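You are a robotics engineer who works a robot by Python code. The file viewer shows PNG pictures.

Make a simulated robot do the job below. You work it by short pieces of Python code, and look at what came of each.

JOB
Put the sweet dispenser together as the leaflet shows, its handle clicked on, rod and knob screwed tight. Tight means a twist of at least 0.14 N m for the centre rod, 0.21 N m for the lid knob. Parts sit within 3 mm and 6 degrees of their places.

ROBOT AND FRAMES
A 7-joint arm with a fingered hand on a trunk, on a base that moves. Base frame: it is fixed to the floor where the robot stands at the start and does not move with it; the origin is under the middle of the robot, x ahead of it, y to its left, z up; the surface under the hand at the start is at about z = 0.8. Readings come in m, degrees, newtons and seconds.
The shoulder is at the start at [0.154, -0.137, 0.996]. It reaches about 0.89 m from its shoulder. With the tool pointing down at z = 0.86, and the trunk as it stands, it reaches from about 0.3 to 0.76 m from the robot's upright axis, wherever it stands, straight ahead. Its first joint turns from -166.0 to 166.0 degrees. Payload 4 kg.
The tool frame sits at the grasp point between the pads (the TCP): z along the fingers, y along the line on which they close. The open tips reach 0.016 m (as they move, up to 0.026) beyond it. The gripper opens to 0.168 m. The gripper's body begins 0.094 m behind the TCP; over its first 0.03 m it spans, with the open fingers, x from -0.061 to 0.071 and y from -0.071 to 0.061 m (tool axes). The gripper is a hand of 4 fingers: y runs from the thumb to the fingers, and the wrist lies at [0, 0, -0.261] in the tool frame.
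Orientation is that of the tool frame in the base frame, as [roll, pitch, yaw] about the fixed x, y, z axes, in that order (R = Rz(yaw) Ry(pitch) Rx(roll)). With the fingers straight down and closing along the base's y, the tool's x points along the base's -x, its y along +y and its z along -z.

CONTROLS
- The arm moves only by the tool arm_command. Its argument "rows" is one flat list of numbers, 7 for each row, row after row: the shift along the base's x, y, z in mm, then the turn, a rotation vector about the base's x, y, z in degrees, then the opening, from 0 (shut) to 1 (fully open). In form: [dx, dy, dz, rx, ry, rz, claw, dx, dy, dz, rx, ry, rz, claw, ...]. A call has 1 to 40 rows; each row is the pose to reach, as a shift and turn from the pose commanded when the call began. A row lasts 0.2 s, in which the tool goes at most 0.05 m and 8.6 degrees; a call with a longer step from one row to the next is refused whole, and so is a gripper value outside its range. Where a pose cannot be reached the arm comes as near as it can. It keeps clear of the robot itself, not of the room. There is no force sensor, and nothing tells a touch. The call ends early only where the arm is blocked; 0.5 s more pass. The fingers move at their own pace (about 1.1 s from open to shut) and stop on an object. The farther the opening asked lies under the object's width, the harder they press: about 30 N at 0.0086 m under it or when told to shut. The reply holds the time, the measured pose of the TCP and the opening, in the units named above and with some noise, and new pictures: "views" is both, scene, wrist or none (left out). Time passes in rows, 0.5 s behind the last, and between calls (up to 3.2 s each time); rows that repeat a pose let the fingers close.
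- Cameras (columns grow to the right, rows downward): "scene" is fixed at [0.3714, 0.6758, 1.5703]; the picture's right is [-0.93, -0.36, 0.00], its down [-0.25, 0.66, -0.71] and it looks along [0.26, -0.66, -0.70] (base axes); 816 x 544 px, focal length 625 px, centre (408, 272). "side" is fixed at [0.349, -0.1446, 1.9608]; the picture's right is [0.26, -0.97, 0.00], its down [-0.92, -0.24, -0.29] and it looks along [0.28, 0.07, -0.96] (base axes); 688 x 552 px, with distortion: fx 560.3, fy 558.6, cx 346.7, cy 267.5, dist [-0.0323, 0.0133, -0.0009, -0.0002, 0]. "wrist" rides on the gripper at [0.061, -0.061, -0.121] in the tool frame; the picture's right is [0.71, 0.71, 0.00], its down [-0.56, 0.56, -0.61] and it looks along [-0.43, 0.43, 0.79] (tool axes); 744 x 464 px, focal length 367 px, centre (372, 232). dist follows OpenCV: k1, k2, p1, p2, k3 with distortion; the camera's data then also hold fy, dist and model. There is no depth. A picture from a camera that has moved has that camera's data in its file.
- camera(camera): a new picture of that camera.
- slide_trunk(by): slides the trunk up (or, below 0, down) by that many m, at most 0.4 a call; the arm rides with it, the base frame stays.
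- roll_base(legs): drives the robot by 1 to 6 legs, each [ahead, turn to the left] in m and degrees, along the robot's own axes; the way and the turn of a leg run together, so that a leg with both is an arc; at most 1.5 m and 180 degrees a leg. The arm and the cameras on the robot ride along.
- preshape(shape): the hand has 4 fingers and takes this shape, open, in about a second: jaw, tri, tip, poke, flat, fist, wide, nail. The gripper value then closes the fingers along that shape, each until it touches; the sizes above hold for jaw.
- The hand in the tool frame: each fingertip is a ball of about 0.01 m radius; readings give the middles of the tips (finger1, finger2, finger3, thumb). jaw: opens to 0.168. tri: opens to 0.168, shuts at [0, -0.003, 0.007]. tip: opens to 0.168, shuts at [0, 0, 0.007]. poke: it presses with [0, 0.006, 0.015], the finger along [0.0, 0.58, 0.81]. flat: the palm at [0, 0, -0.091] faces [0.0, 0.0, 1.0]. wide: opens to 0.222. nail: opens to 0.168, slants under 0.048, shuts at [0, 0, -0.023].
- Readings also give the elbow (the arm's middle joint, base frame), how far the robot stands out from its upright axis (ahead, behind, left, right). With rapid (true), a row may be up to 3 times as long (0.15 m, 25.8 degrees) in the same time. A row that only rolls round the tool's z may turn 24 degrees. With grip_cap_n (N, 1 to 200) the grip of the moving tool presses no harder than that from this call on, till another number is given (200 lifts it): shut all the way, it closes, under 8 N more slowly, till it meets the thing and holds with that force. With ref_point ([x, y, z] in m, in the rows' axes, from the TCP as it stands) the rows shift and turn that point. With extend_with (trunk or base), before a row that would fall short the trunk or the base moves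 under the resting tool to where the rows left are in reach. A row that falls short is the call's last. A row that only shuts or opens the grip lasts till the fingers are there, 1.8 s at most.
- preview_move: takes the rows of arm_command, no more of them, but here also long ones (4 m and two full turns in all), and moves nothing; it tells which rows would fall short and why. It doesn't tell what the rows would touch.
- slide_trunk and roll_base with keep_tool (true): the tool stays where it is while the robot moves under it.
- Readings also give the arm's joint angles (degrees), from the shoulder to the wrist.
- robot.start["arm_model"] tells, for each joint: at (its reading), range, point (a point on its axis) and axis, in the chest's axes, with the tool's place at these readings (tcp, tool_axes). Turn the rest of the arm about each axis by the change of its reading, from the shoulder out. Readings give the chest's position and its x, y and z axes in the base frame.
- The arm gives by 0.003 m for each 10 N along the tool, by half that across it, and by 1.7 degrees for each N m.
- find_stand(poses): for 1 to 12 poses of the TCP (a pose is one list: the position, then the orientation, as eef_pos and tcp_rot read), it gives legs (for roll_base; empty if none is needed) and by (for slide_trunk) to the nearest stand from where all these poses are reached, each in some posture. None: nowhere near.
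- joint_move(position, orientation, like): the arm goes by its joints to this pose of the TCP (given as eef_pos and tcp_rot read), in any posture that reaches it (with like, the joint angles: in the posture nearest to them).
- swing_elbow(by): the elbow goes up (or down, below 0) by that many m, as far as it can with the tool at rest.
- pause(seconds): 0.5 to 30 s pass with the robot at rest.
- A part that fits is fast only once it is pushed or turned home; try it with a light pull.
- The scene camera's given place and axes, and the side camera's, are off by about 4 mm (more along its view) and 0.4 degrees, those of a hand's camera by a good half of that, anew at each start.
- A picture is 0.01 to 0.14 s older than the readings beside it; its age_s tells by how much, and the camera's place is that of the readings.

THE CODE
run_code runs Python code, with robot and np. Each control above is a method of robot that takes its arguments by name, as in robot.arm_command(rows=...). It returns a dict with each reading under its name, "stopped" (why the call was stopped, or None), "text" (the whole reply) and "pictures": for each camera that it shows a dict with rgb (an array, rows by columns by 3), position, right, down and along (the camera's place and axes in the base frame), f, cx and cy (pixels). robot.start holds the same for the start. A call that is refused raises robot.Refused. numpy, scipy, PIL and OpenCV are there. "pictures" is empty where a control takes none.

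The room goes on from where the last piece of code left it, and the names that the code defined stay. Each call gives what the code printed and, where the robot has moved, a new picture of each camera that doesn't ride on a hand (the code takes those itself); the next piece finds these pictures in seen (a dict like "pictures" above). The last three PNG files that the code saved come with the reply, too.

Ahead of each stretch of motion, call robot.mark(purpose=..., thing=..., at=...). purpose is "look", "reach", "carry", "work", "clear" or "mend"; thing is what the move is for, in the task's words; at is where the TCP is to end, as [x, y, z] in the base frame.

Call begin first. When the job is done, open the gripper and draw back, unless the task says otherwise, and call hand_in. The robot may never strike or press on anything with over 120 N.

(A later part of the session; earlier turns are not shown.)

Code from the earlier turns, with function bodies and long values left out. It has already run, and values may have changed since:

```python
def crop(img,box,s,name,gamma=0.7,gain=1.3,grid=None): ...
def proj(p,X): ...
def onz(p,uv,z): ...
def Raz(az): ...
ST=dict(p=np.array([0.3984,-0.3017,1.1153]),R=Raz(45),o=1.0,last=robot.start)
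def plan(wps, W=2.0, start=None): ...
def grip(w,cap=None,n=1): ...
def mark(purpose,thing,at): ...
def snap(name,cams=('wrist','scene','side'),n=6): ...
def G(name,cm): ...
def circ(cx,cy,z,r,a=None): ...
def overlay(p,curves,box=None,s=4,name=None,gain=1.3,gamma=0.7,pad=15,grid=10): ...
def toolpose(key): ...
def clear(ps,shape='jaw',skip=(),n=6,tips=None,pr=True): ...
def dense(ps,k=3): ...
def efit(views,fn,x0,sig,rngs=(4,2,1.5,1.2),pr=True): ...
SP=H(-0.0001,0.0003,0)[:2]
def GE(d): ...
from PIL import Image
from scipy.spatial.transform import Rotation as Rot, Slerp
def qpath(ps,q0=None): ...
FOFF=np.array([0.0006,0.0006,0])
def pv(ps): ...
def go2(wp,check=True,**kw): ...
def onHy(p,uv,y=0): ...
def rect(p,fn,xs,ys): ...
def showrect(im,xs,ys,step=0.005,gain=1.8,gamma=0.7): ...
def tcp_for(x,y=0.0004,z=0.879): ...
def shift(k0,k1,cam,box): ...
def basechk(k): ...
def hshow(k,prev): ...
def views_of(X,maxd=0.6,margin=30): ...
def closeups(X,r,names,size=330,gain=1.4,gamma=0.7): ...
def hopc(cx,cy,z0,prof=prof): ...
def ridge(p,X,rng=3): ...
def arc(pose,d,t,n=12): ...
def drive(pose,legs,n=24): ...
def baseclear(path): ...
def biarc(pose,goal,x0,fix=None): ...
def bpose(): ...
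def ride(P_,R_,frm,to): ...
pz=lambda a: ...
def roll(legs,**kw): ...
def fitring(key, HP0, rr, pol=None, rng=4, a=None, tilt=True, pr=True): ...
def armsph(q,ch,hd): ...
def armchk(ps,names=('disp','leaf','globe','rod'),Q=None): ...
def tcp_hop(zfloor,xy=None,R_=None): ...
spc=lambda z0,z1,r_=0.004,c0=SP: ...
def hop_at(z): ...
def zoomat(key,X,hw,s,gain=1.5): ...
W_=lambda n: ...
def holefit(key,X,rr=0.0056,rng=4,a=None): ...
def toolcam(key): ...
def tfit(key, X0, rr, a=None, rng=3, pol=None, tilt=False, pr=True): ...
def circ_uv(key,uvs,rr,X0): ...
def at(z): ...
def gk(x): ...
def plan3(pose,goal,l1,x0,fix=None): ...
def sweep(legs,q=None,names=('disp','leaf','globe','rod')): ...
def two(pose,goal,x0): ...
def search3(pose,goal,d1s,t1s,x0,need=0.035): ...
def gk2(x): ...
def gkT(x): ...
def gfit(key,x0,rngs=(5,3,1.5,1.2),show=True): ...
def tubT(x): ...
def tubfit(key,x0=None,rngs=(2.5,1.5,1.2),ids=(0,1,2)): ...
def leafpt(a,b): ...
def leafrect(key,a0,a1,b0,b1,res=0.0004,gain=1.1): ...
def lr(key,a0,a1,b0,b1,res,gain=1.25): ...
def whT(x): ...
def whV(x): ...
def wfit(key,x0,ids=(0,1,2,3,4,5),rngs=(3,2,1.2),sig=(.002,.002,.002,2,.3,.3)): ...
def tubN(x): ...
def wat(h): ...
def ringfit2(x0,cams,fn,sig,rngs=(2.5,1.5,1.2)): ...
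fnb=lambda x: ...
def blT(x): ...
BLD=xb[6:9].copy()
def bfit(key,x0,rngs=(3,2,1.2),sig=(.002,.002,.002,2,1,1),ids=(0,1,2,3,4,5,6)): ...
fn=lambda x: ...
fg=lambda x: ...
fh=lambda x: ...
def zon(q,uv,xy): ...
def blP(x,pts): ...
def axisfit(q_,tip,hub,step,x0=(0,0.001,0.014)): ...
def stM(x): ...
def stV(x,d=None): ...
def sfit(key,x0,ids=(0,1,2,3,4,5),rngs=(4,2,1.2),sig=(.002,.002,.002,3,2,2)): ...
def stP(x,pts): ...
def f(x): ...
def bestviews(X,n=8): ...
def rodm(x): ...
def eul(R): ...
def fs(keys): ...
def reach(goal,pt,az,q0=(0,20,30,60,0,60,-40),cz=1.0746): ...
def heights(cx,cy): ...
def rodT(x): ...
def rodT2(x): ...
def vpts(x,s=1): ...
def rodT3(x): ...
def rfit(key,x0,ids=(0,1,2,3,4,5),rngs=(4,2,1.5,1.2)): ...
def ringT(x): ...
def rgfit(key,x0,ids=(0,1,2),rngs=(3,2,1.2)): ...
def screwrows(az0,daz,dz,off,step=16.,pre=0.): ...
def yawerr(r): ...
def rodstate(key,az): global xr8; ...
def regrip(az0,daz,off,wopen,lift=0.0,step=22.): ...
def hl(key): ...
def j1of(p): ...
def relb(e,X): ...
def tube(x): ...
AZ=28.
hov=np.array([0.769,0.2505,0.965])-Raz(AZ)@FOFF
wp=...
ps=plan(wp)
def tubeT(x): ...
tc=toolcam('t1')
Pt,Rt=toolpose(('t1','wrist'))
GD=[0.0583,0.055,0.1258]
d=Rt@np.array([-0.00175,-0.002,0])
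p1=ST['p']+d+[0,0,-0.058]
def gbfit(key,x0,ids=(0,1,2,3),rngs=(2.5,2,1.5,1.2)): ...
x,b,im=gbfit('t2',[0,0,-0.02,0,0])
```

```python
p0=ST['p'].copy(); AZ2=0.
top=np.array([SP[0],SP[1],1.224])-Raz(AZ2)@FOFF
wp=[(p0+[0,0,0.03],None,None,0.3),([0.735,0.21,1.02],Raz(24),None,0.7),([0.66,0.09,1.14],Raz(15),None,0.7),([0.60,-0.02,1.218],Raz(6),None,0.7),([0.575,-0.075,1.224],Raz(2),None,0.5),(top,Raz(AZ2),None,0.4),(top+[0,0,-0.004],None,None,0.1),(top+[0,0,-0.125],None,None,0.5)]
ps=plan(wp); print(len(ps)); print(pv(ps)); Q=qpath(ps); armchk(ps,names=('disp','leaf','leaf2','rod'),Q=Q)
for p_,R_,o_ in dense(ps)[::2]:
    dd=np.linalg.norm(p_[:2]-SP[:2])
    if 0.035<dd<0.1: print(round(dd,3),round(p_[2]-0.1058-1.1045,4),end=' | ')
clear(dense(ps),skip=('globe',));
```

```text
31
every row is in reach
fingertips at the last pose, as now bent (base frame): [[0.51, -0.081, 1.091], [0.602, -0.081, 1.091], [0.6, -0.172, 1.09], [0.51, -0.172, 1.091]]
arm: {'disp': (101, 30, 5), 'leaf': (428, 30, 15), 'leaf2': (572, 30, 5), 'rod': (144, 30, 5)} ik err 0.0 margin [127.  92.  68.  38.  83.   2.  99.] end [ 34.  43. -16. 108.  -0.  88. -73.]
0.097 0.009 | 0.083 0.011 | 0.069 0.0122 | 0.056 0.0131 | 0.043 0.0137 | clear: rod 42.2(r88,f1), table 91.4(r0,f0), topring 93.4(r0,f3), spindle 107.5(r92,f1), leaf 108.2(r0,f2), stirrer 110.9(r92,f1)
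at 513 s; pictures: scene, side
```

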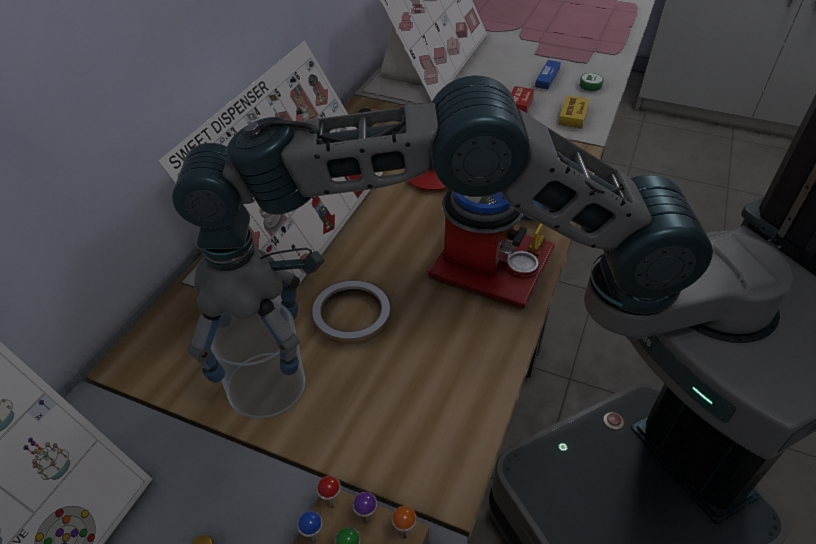

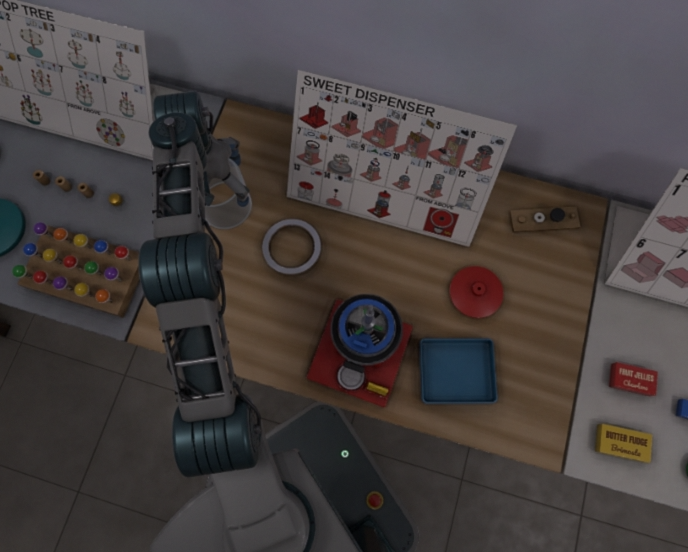

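```python
mark('carry','clear globe',[SP[0],SP[1],1.034])
wp=[(p0+[0,0,0.03],None,None,0.3),([0.735,0.21,1.02],Raz(24),None,0.65),([0.66,0.09,1.14],Raz(15),None,0.65),([0.605,-0.012,1.215],Raz(6),None,0.6),([0.594,-0.036,1.224],Raz(5),None,0.4)]
r=go2(wp)
snap('t3')
x,b,im=gbfit('t3',x); Image.fromarray(im).save('a.png'); print(r['chest position'])
```

```text
t 517.8 pos [0.594, -0.0358, 1.2228] open 0.1084 q [35.6, 17.5, -6.2, 73.3, 0.6, 112.9, -55.2] err [ 0.   0.2 -1.2] 0.36
efit med px 0.25 [(0, 73, 0.1), (1, 75, -0.2), (2, 64, -0.4), (3, 84, 0.1)]
t3 top [ -0.1   0.9 -19.9] tilt [0.37 0.22] bottom [  0.4   0.1 105.9]
[0.1357, -0.0976, 1.0734]
at 518 s; pictures: scene, side, a.png
```

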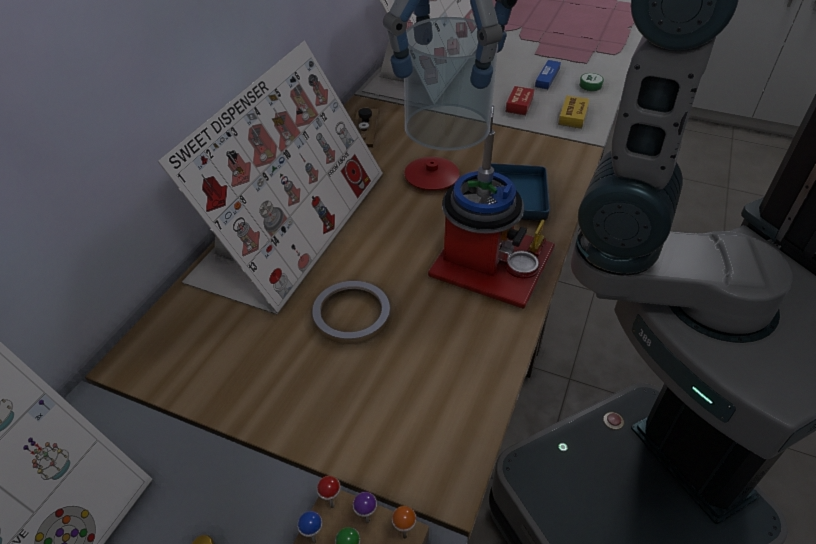

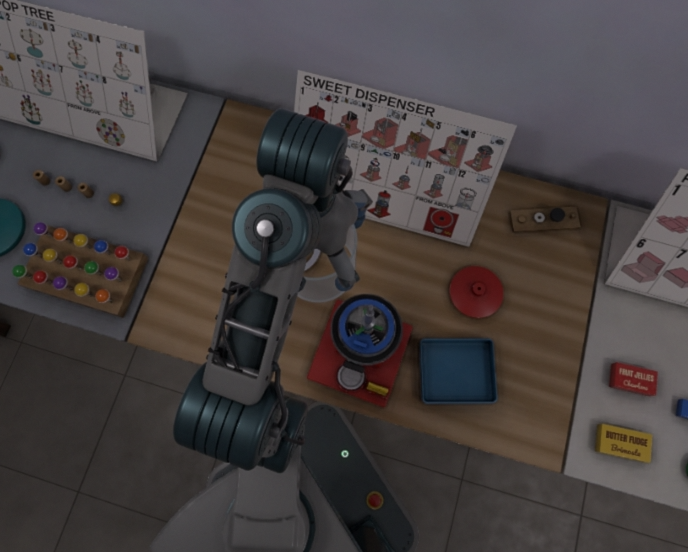

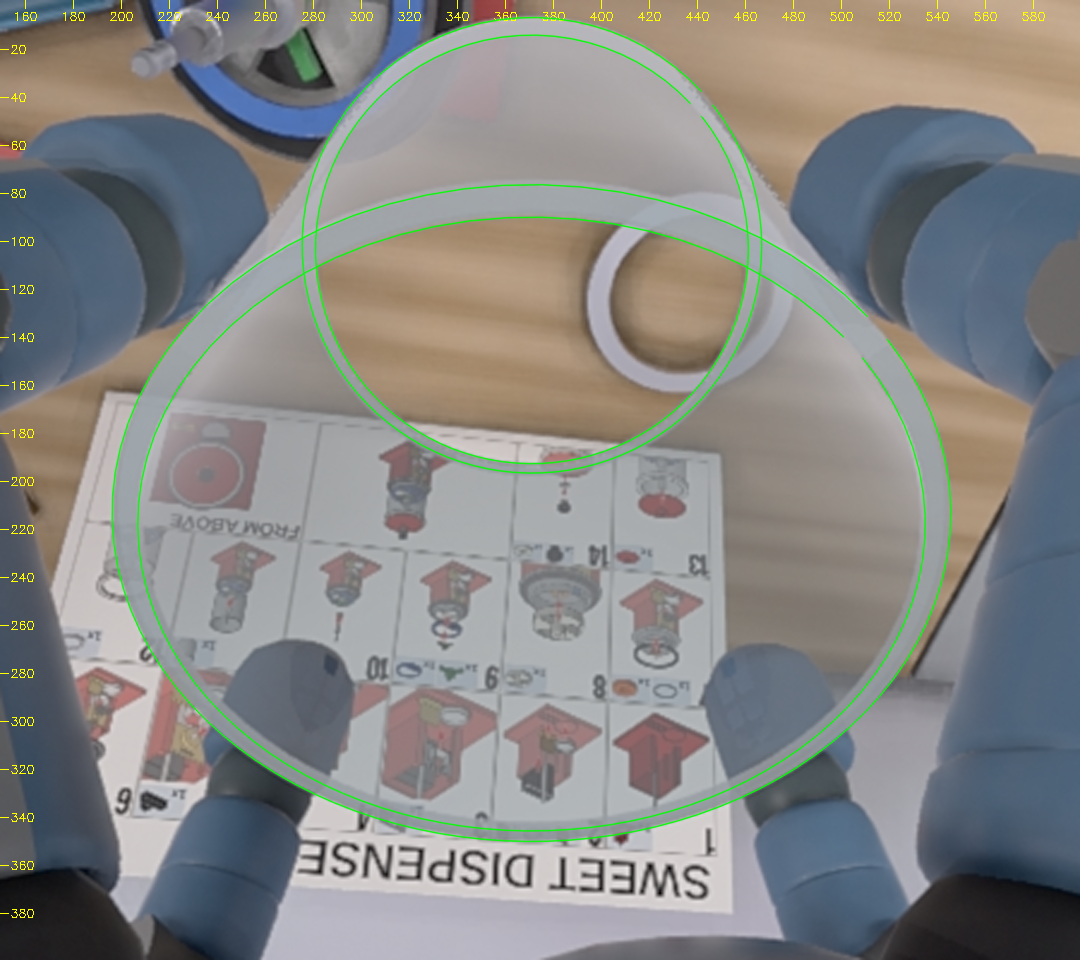

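```python
p=G('t3','wrist'); print([ (z,onz(p,np.array([209.5,27.]),z).round(4)) for z in (1.100,1.1045,1.11)])
print(proj(G('ref10','scene'),np.array([[*SP[:2],1.1045]])))
wp=[(top+[0.006,0.014,0],Raz(1),None,0.4),(top+[0,0,-0.004],Raz(AZ2),None,0.25),(top+[0,0,-0.11],None,None,0.6),(top+[0,0,-0.138],None,None,0.35)]
r=go2(wp)
snap('t4')
x,b,im=gbfit('t4',x,ids=(0,1)); Image.fromarray(crop(G('t4','wrist')['rgb'],(240,0,500,240),4.2,None,grid=20)).save('a.png')
Image.fromarray(zoomat(('t4','scene'),[*SP[:2],0.97],60,7,gain=2.0)).save('b.png')
```

```text
[(1.1, array([ 0.5552, -0.1284,  1.1   ])), (1.1045, array([ 0.5544, -0.1268,  1.1045])), (1.11, array([ 0.5533, -0.1247,  1.11  ]))]
[[491.75428213 105.698831  ]]
t 521.3 pos [0.5575, -0.1265, 1.0848] open 0.1088 q [45.4, 24.4, -20.5, 115.2, -0.2, 85.3, -66.0] err [ 2.6  1.3 -1.2] 0.2
efit med px 0.23 [(0, 76, 0.1), (1, 67, -0.2)]
t4 top [ -0.1   1.  -19.9] tilt [0.36 0.16] bottom [  0.2   0.2 105.9]
at 521 s; pictures: scene, side, a.png, b.png
```

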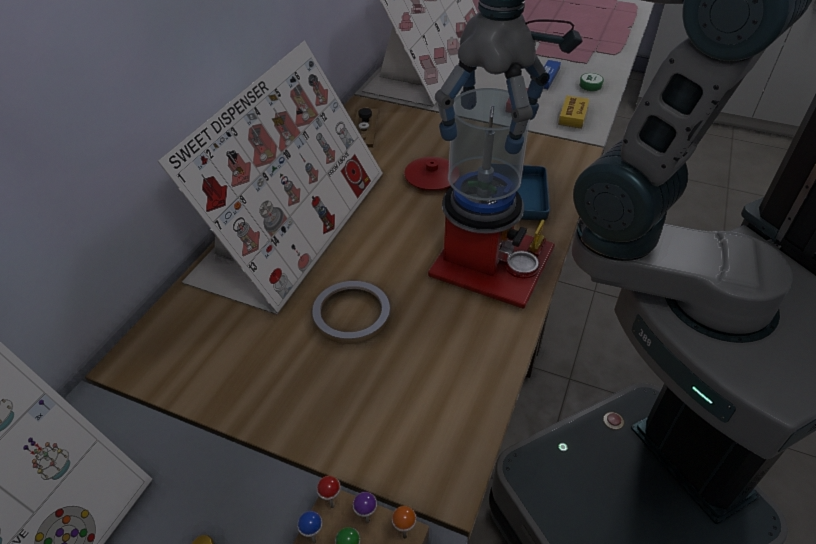

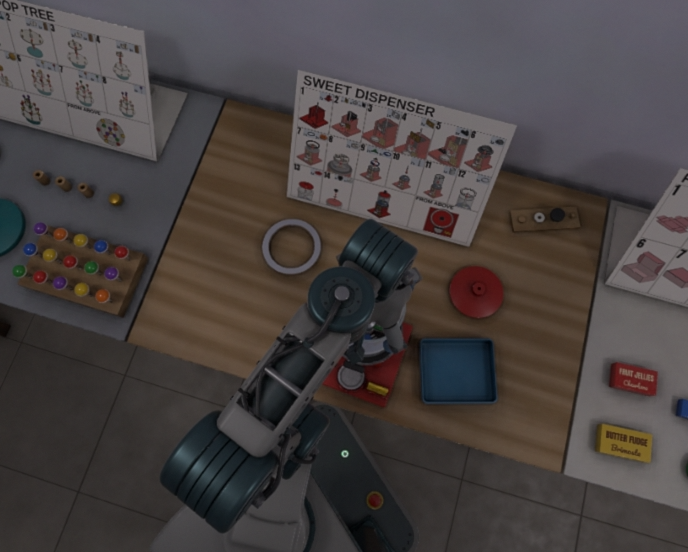

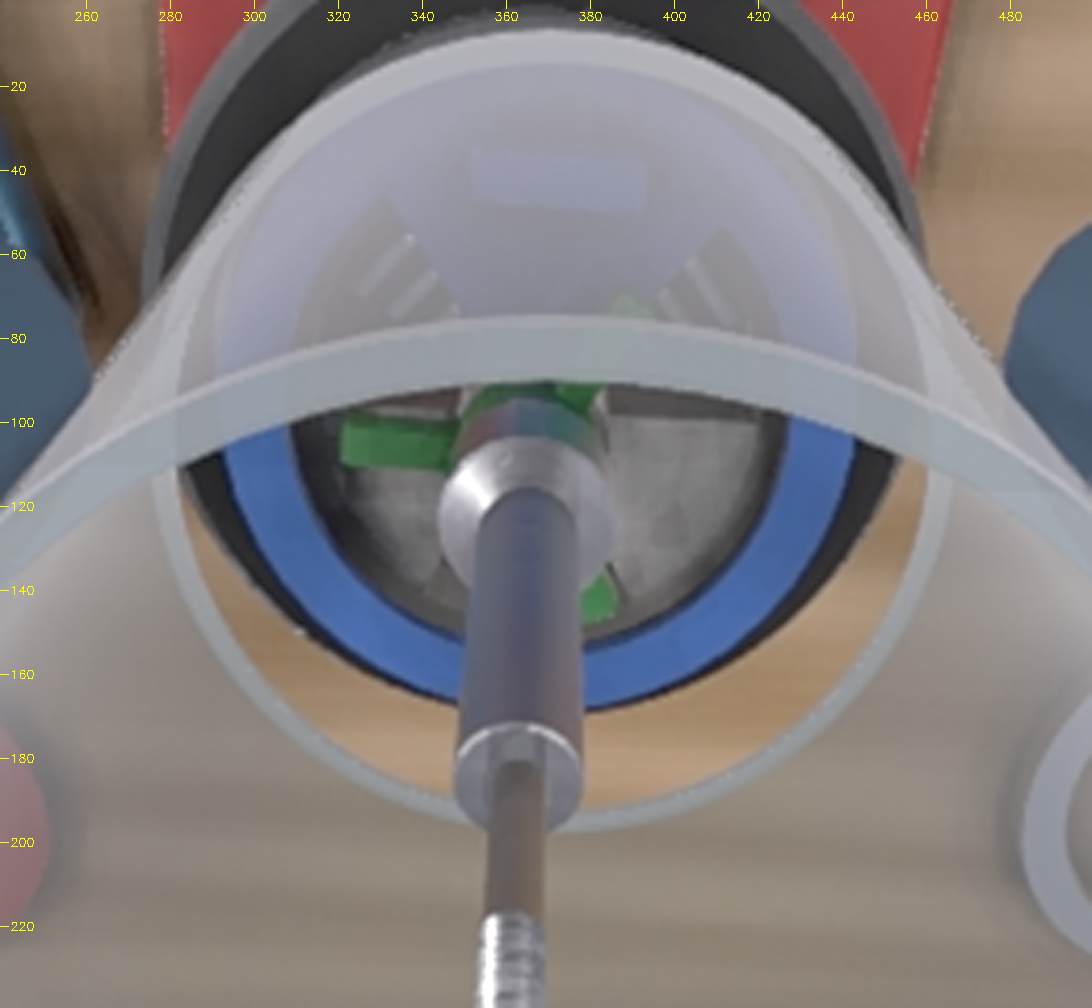

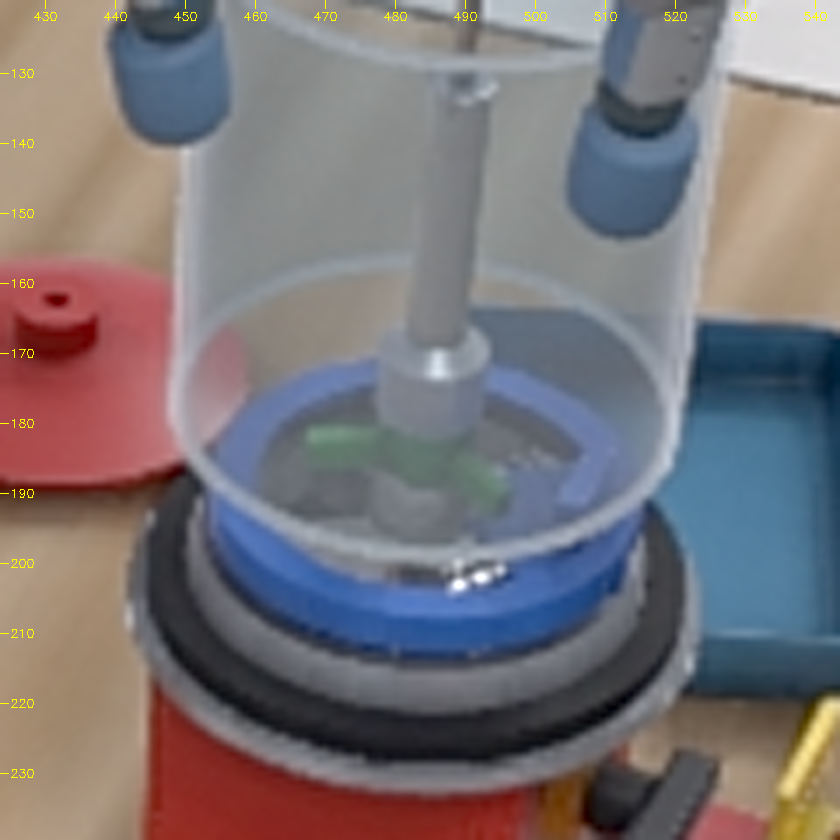

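```python
xrr,im=rfit('t4',[-0.001,-0.003,0.110,0,0],ids=(1,2,3,4),rngs=(5,3,2,1.2))
tc=toolcam('t4')
def brF(x):
    cx,cy,zt=x[:3]; ro,ri,sa=BLD
    return [circ(cx,cy,zt,ro,135+np.r_[np.arange(-75,-20,2),np.arange(20,76,2)]),circ(cx,cy,zt,ri,135+np.r_[np.arange(-75,-22,2),np.arange(22,76,2)])]
xb=efit([(tc,[0,1])],brF,[xrr[0],xrr[1],xrr[2]+0.019],[.002,.002,.002],rngs=(4,2,1.2)); print('ring',(xb*1e3).round(1))
def flF(x): return [circ(x[0],x[1],x[2],0.068,-45+np.r_[np.arange(-80,-35,2),np.arange(35,81,2)]),circ(x[0],x[1],x[2]-0.006,0.065,-45+np.r_[np.arange(-80,-35,2),np.arange(35,81,2)])]
xf=efit([(tc,[0])],flF,[xb[0],xb[1],xb[2]+0.033],[.002,.002,.0005],rngs=(3,2,1.2)); print('flange',(xf*1e3).round(1))
overlay(tc,brF(xb)+flF(xf)+rodT3(xrr),box=(240,0,500,240),s=4.2,name='a.png',grid=20)
# hopper step vs ring in the earlier clean picture s5
t5=toolcam('s5')
def stF(x): return [circ(x[0],x[1],x[2],0.068,-45+np.r_[np.arange(-100,-45,2),np.arange(45,101,2)]),circ(x[0],x[1],x[2]-0.006,0.0545,-45+np.r_[np.arange(-70,-25,2),np.arange(25,71,2)])]
x5=efit([(t5,[0])],stF,[0.0016,0.0013,0.187],[.002,.002,.0005],rngs=(3,2,1.2)); print('s5 flange',(x5*1e3).round(1),'rel ring (world)',(Raz(155)@np.r_[x5[:2]-[0.0016,0.0013],0]*1e3).round(1))
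overlay(t5,stF(x5),box=(260,0,490,200),s=4,name='b.png',grid=20);
```

```text
efit med px 0.15 [(1, 39, -0.0), (2, 21, 0.0), (3, 20, -0.0), (4, 17, 0.1)]
t4 bottom [ -2.3  -2.1 110.3] tilt [0.18 0.06] at pads [-2.4 -1.9 40.3]
efit med px 0.14 [(0, 56, -0.1), (1, 54, 0.1)]
ring [  0.2  -3.1 128.5]
efit med px 0.15 [(0, 40, -0.0)]
flange [ -0.8  -3.1 161.4]
efit med px 0.19 [(0, 49, 0.0)]
s5 flange [  2.2   0.9 187. ] rel ring (world) [ 0.6 -0.4  0. ]
at 521 s; pictures: a.png, b.png
```

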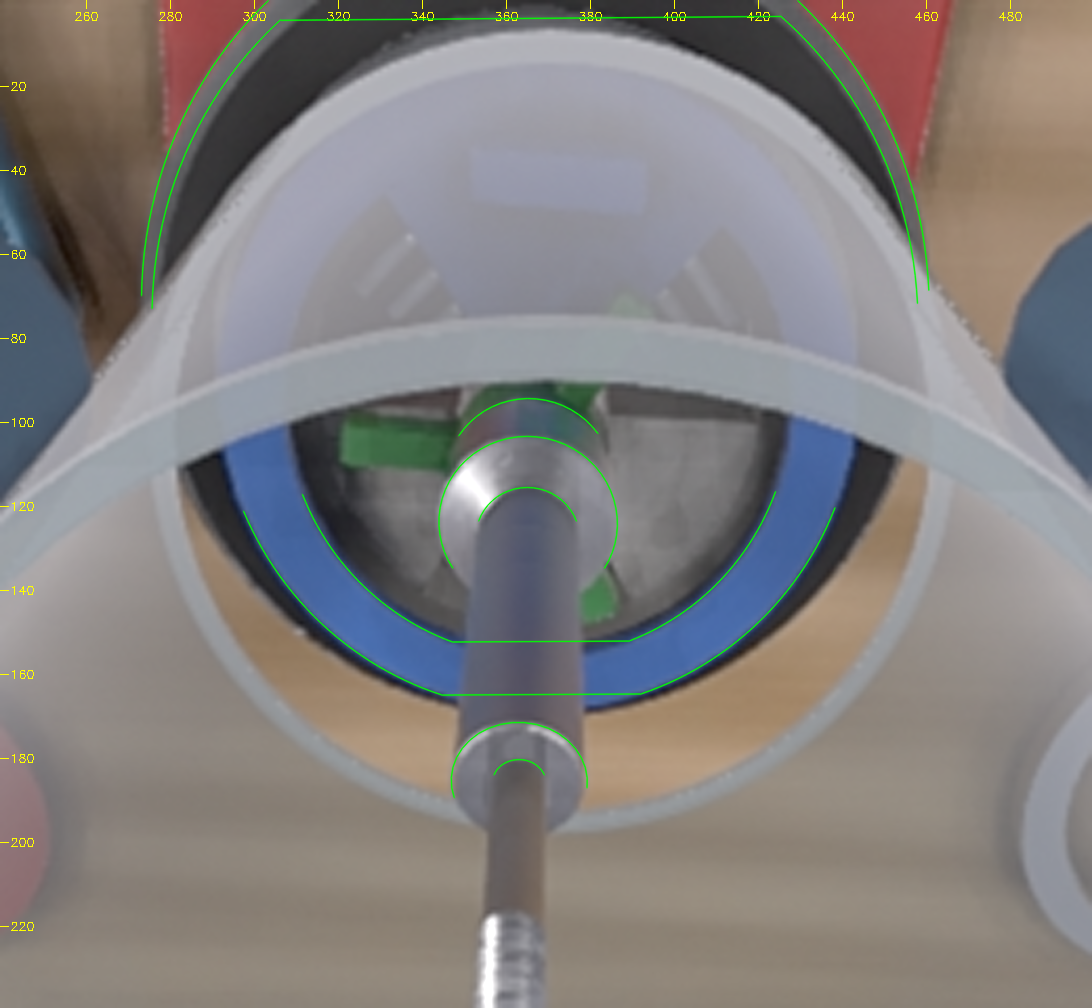

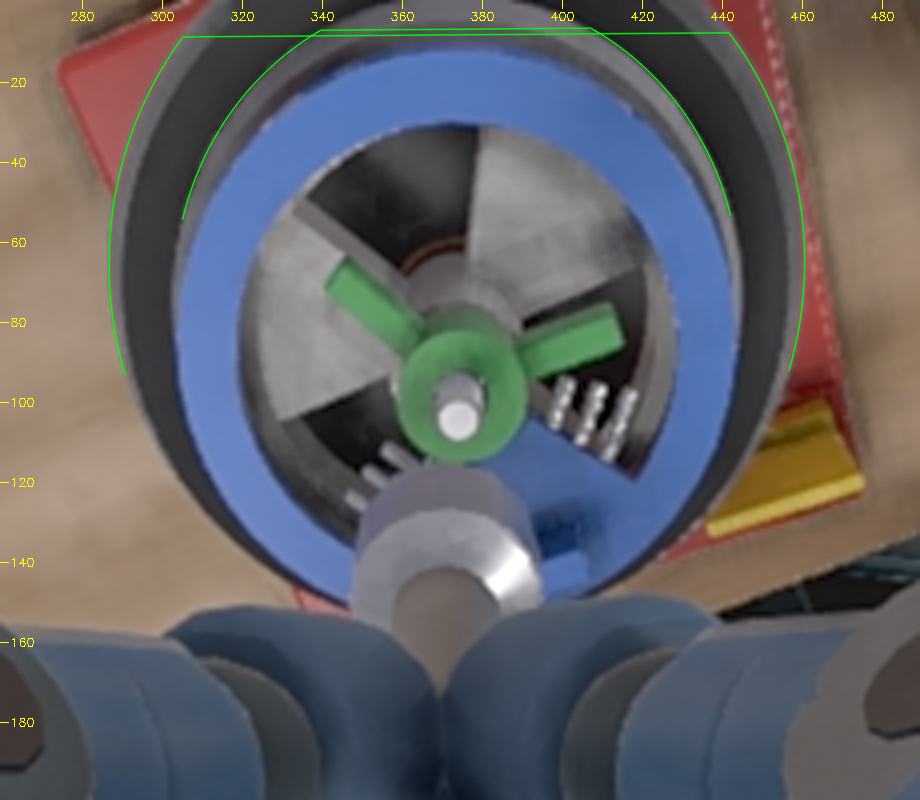

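```python
Pt,Rt=toolpose(('t4','wrist'))
d=Rt@np.array([-0.0017,-0.0028,0]); d[2]=0
r=go2([(ST['p']+d+[0,0,-0.010],None,None,0.2),(ST['p']+d+[0,0,-0.034],None,None,0.2)])
snap('t5')
def globestate(key,z):
    global x,xrr
    x,b,im=gbfit(key,x,ids=(0,1))
    xrr,im=rfit(key,[xrr[0]*0.5,xrr[1]*0.3,z,0,0],ids=(1,2,3,4),rngs=(5,3,2,1.2)); tc=toolcam(key)
    xb=efit([(tc,[0,1])],brF,[xrr[0]+0.002,xrr[1]-0.001,xrr[2]+0.0185],[.002,.002,.002],rngs=(4,2,1.2),pr=False); print('ring',(xb*1e3).round(1))
    xf=efit([(tc,[0])],flF,[xb[0]-0.001,xb[1],xb[2]+0.033],[.002,.002,.0005],rngs=(3,2,1.2),pr=False); print('flange',(xf*1e3).round(1),'globe bottom over gasket',round((xb[2]+0.0271-b[2])*1e3,1))
    return overlay(tc,[circ(*b,0.0583),circ(*b,0.055)]+rodT3(xrr),box=(240,0,500,240),s=4.2,grid=20)
Image.fromarray(globestate('t5',0.0763)).save('a.png')
Image.fromarray(zoomat(('t5','scene'),[*SP[:2],0.95],55,7,gain=2.0)).save('b.png')
```

```text
t 523.0 pos [0.5542, -0.1318, 1.0497] open 0.1088 q [45.8, 24.8, -20.4, 121.9, -0.1, 78.5, -66.9] err [ 0.1 -0.8 -2.3] 0.14
efit med px 0.29 [(0, 73, 0.0), (1, 74, -0.2)]
t5 top [ -0.1   1.  -20. ] tilt [0.37 0.13] bottom [  0.2   0.2 105.8]
efit med px 0.19 [(1, 39, -0.0), (2, 21, 0.0), (3, 20, -0.0), (4, 19, 0.2)]
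t5 bottom [-0.4  1.6 75.6] tilt [0.01 0.01] at pads [-0.4  1.6  5.6]
ring [ 1.8  0.8 95.2]
flange [  1.1   0.5 128. ] globe bottom over gasket 16.5
at 523 s; pictures: scene, side, a.png, b.png
```

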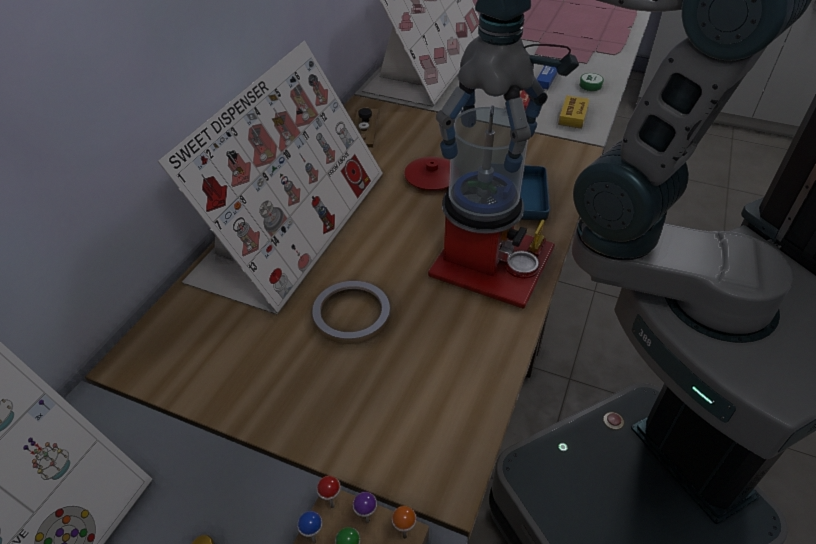

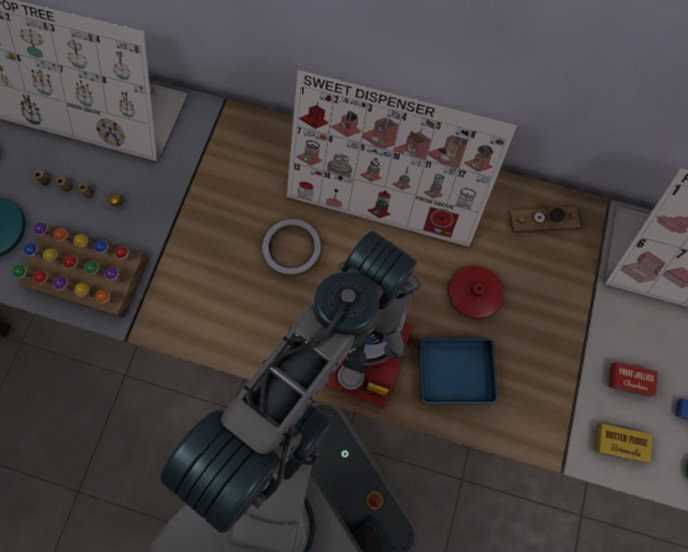

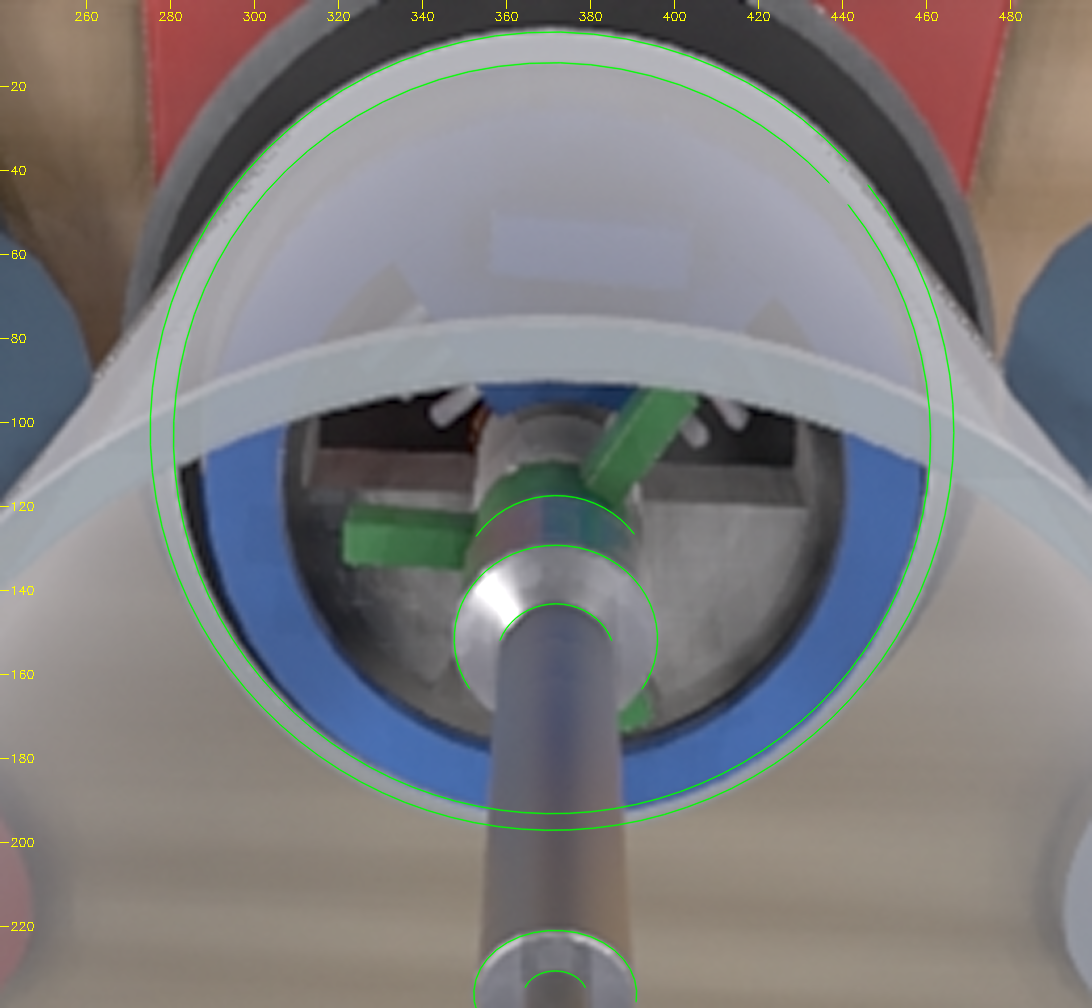

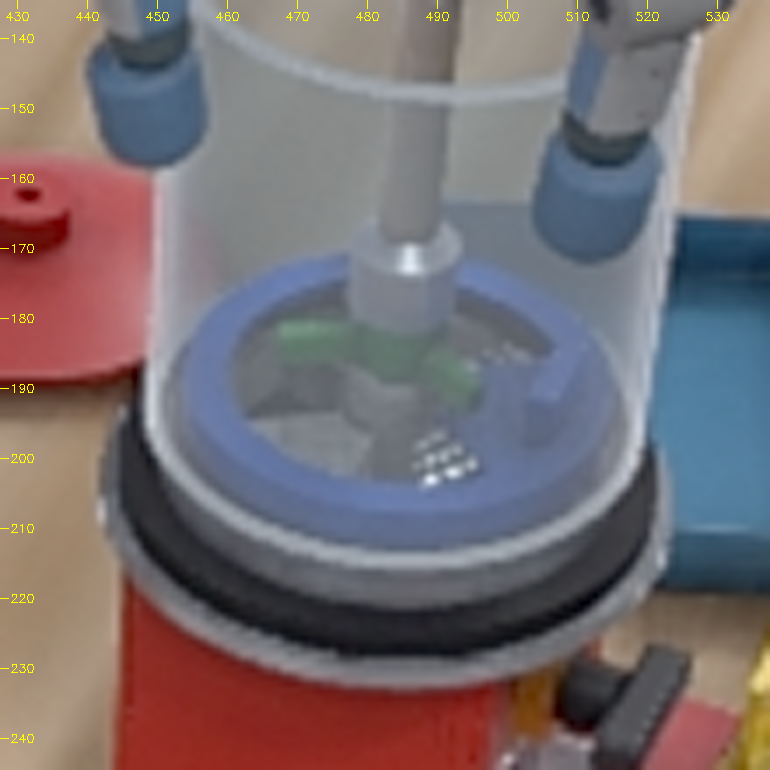

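```python
d=Rt@np.array([0.0001,0.0006,0]); d[2]=0
r=go2([(ST['p']+d+[0,0,-0.0168],None,None,0.09)])
snap('t6'); xrr[:2]=[-0.001,0.004]
Image.fromarray(globestate('t6',0.0595)).save('a.png')
Image.fromarray(zoomat(('t6','scene'),[*SP[:2],0.95],55,7,gain=2.0)).save('b.png')
```

```text
t 525.0 pos [0.5549, -0.129, 1.0367] open 0.1091 q [45.7, 24.9, -20.1, 124.4, -0.3, 75.6, -66.7] err [0.4 1.5 1.5] 0.22
efit med px 0.24 [(0, 75, 0.0), (1, 69, -0.2)]
t6 top [ -0.1   0.9 -20.2] tilt [0.28 0.15] bottom [  0.2   0.3 105.6]
efit med px 0.17 [(1, 37, 0.1), (2, 21, 0.1), (3, 21, 0.0), (4, 14, -0.0)]
t6 bottom [-0.5  0.9 62. ] tilt [0.02 0.07] at pads [-0.6  0.9 -8. ]
ring [ 1.7 -0.  81.7]
flange [  0.8  -0.1 114.5] globe bottom over gasket 3.2
at 525 s; pictures: scene, side, a.png, b.png
```

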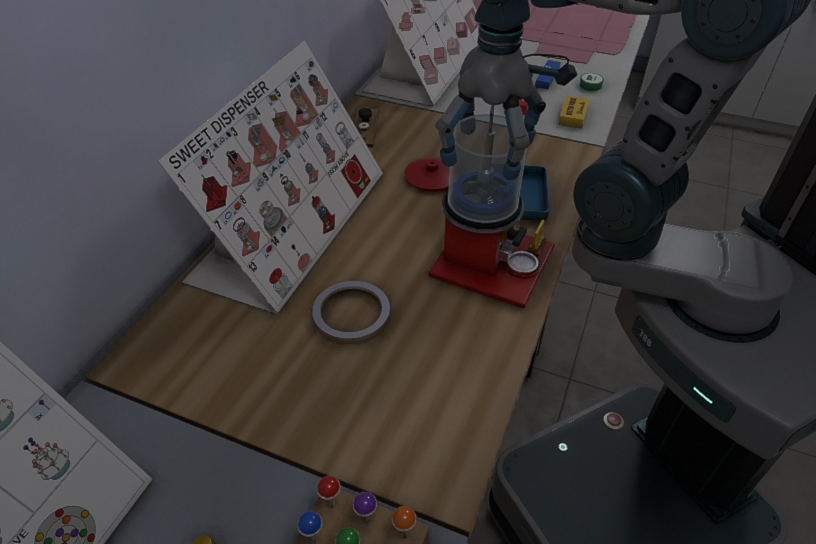

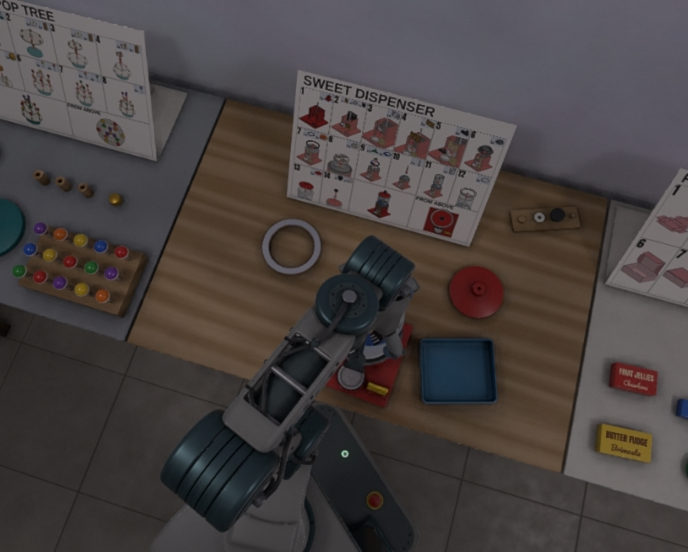

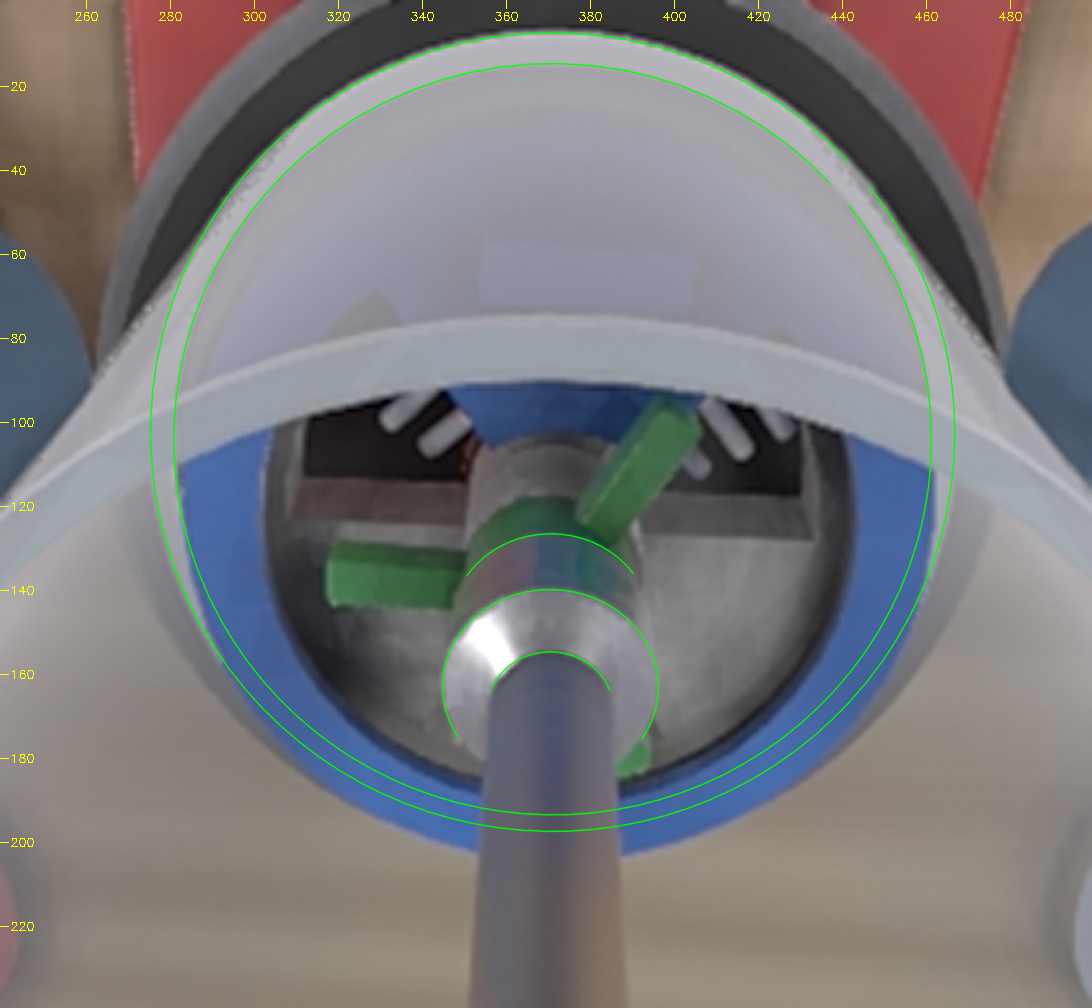

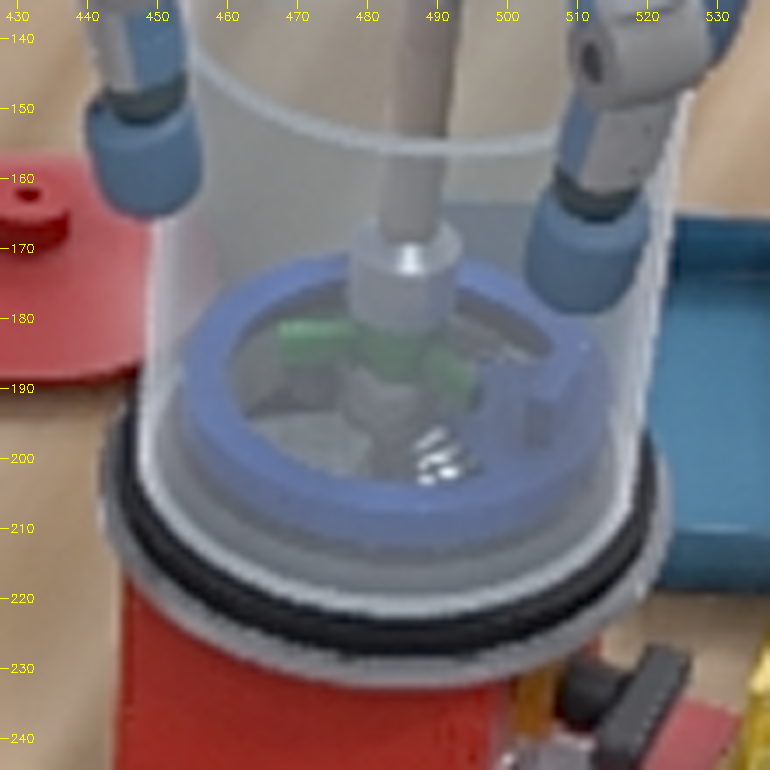

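```python
snap('t6b',cams=('scene','wrist'),n=16)
q0=G('ref10','scene'); q1=G('t6b','scene')
cx,cy=SP[0]-0.0013,SP[1]+0.0007
ang=np.arange(40,170,3)
cur=[circ(cx,cy,0.9285,0.0553,ang),circ(cx,cy,0.9285,0.065,ang),circ(cx,cy,0.9225,0.065,ang),circ(cx,cy,0.9225,0.068,ang),circ(cx,cy,0.918,0.068,ang)]
i0=overlay(q0,cur,box=(438,190,528,240),s=13,gain=2.4); i1=crop(q0['rgb'],(438,190,528,240),13,None,gain=2.4,grid=10)
Image.fromarray(np.vstack([i0,i1])).save('a.png')
i0=overlay(q1,[circ(SP[0]-0.0007,SP[1],0.9285,0.0583,ang),circ(SP[0]-0.0007,SP[1],0.9285,0.055,ang)],box=(438,190,528,240),s=13,gain=2.4); i1=crop(q1['rgb'],(438,190,528,240),13,None,gain=2.4,grid=10)
Image.fromarray(np.vstack([i0,i1])).save('b.png')
for k in ('ref10','t5','t6b'):
    g=G(k,'scene')['rgb'].astype(float).mean(2); print(k,g[210:236,482:488].mean(1).round(0).astype(int).tolist())
for z,rr in ((0.9285,0.0553),(0.9285,0.0583),(0.9317,0.0583),(0.9285,0.065),(0.9225,0.065),(0.9225,0.068),(0.918,0.068)): print(z,rr,proj(q0,circ(cx,cy,z,rr,np.arange(60,150,1)))[:,1].max().round(2))
```

```text
ref10 [33, 33, 32, 18, 20, 28, 46, 45, 41, 37, 32, 26, 10, 9, 10, 10, 7, 4, 9, 33, 39, 45, 46, 28, 17, 18]
t5 [42, 41, 39, 39, 68, 69, 43, 34, 35, 35, 32, 25, 9, 8, 9, 9, 7, 4, 8, 33, 39, 46, 47, 28, 17, 18]
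t6b [42, 42, 41, 36, 35, 37, 44, 44, 42, 40, 57, 70, 63, 20, 5, 8, 7, 4, 8, 33, 38, 46, 48, 24, 17, 19]
0.9285 0.0553 222.82
0.9285 0.0583 224.04
0.9317 0.0583 222.51
0.9285 0.065 226.79
0.9225 0.065 229.66
0.9225 0.068 230.9
0.918 0.068 233.03
at 525 s; pictures: a.png, b.png
```

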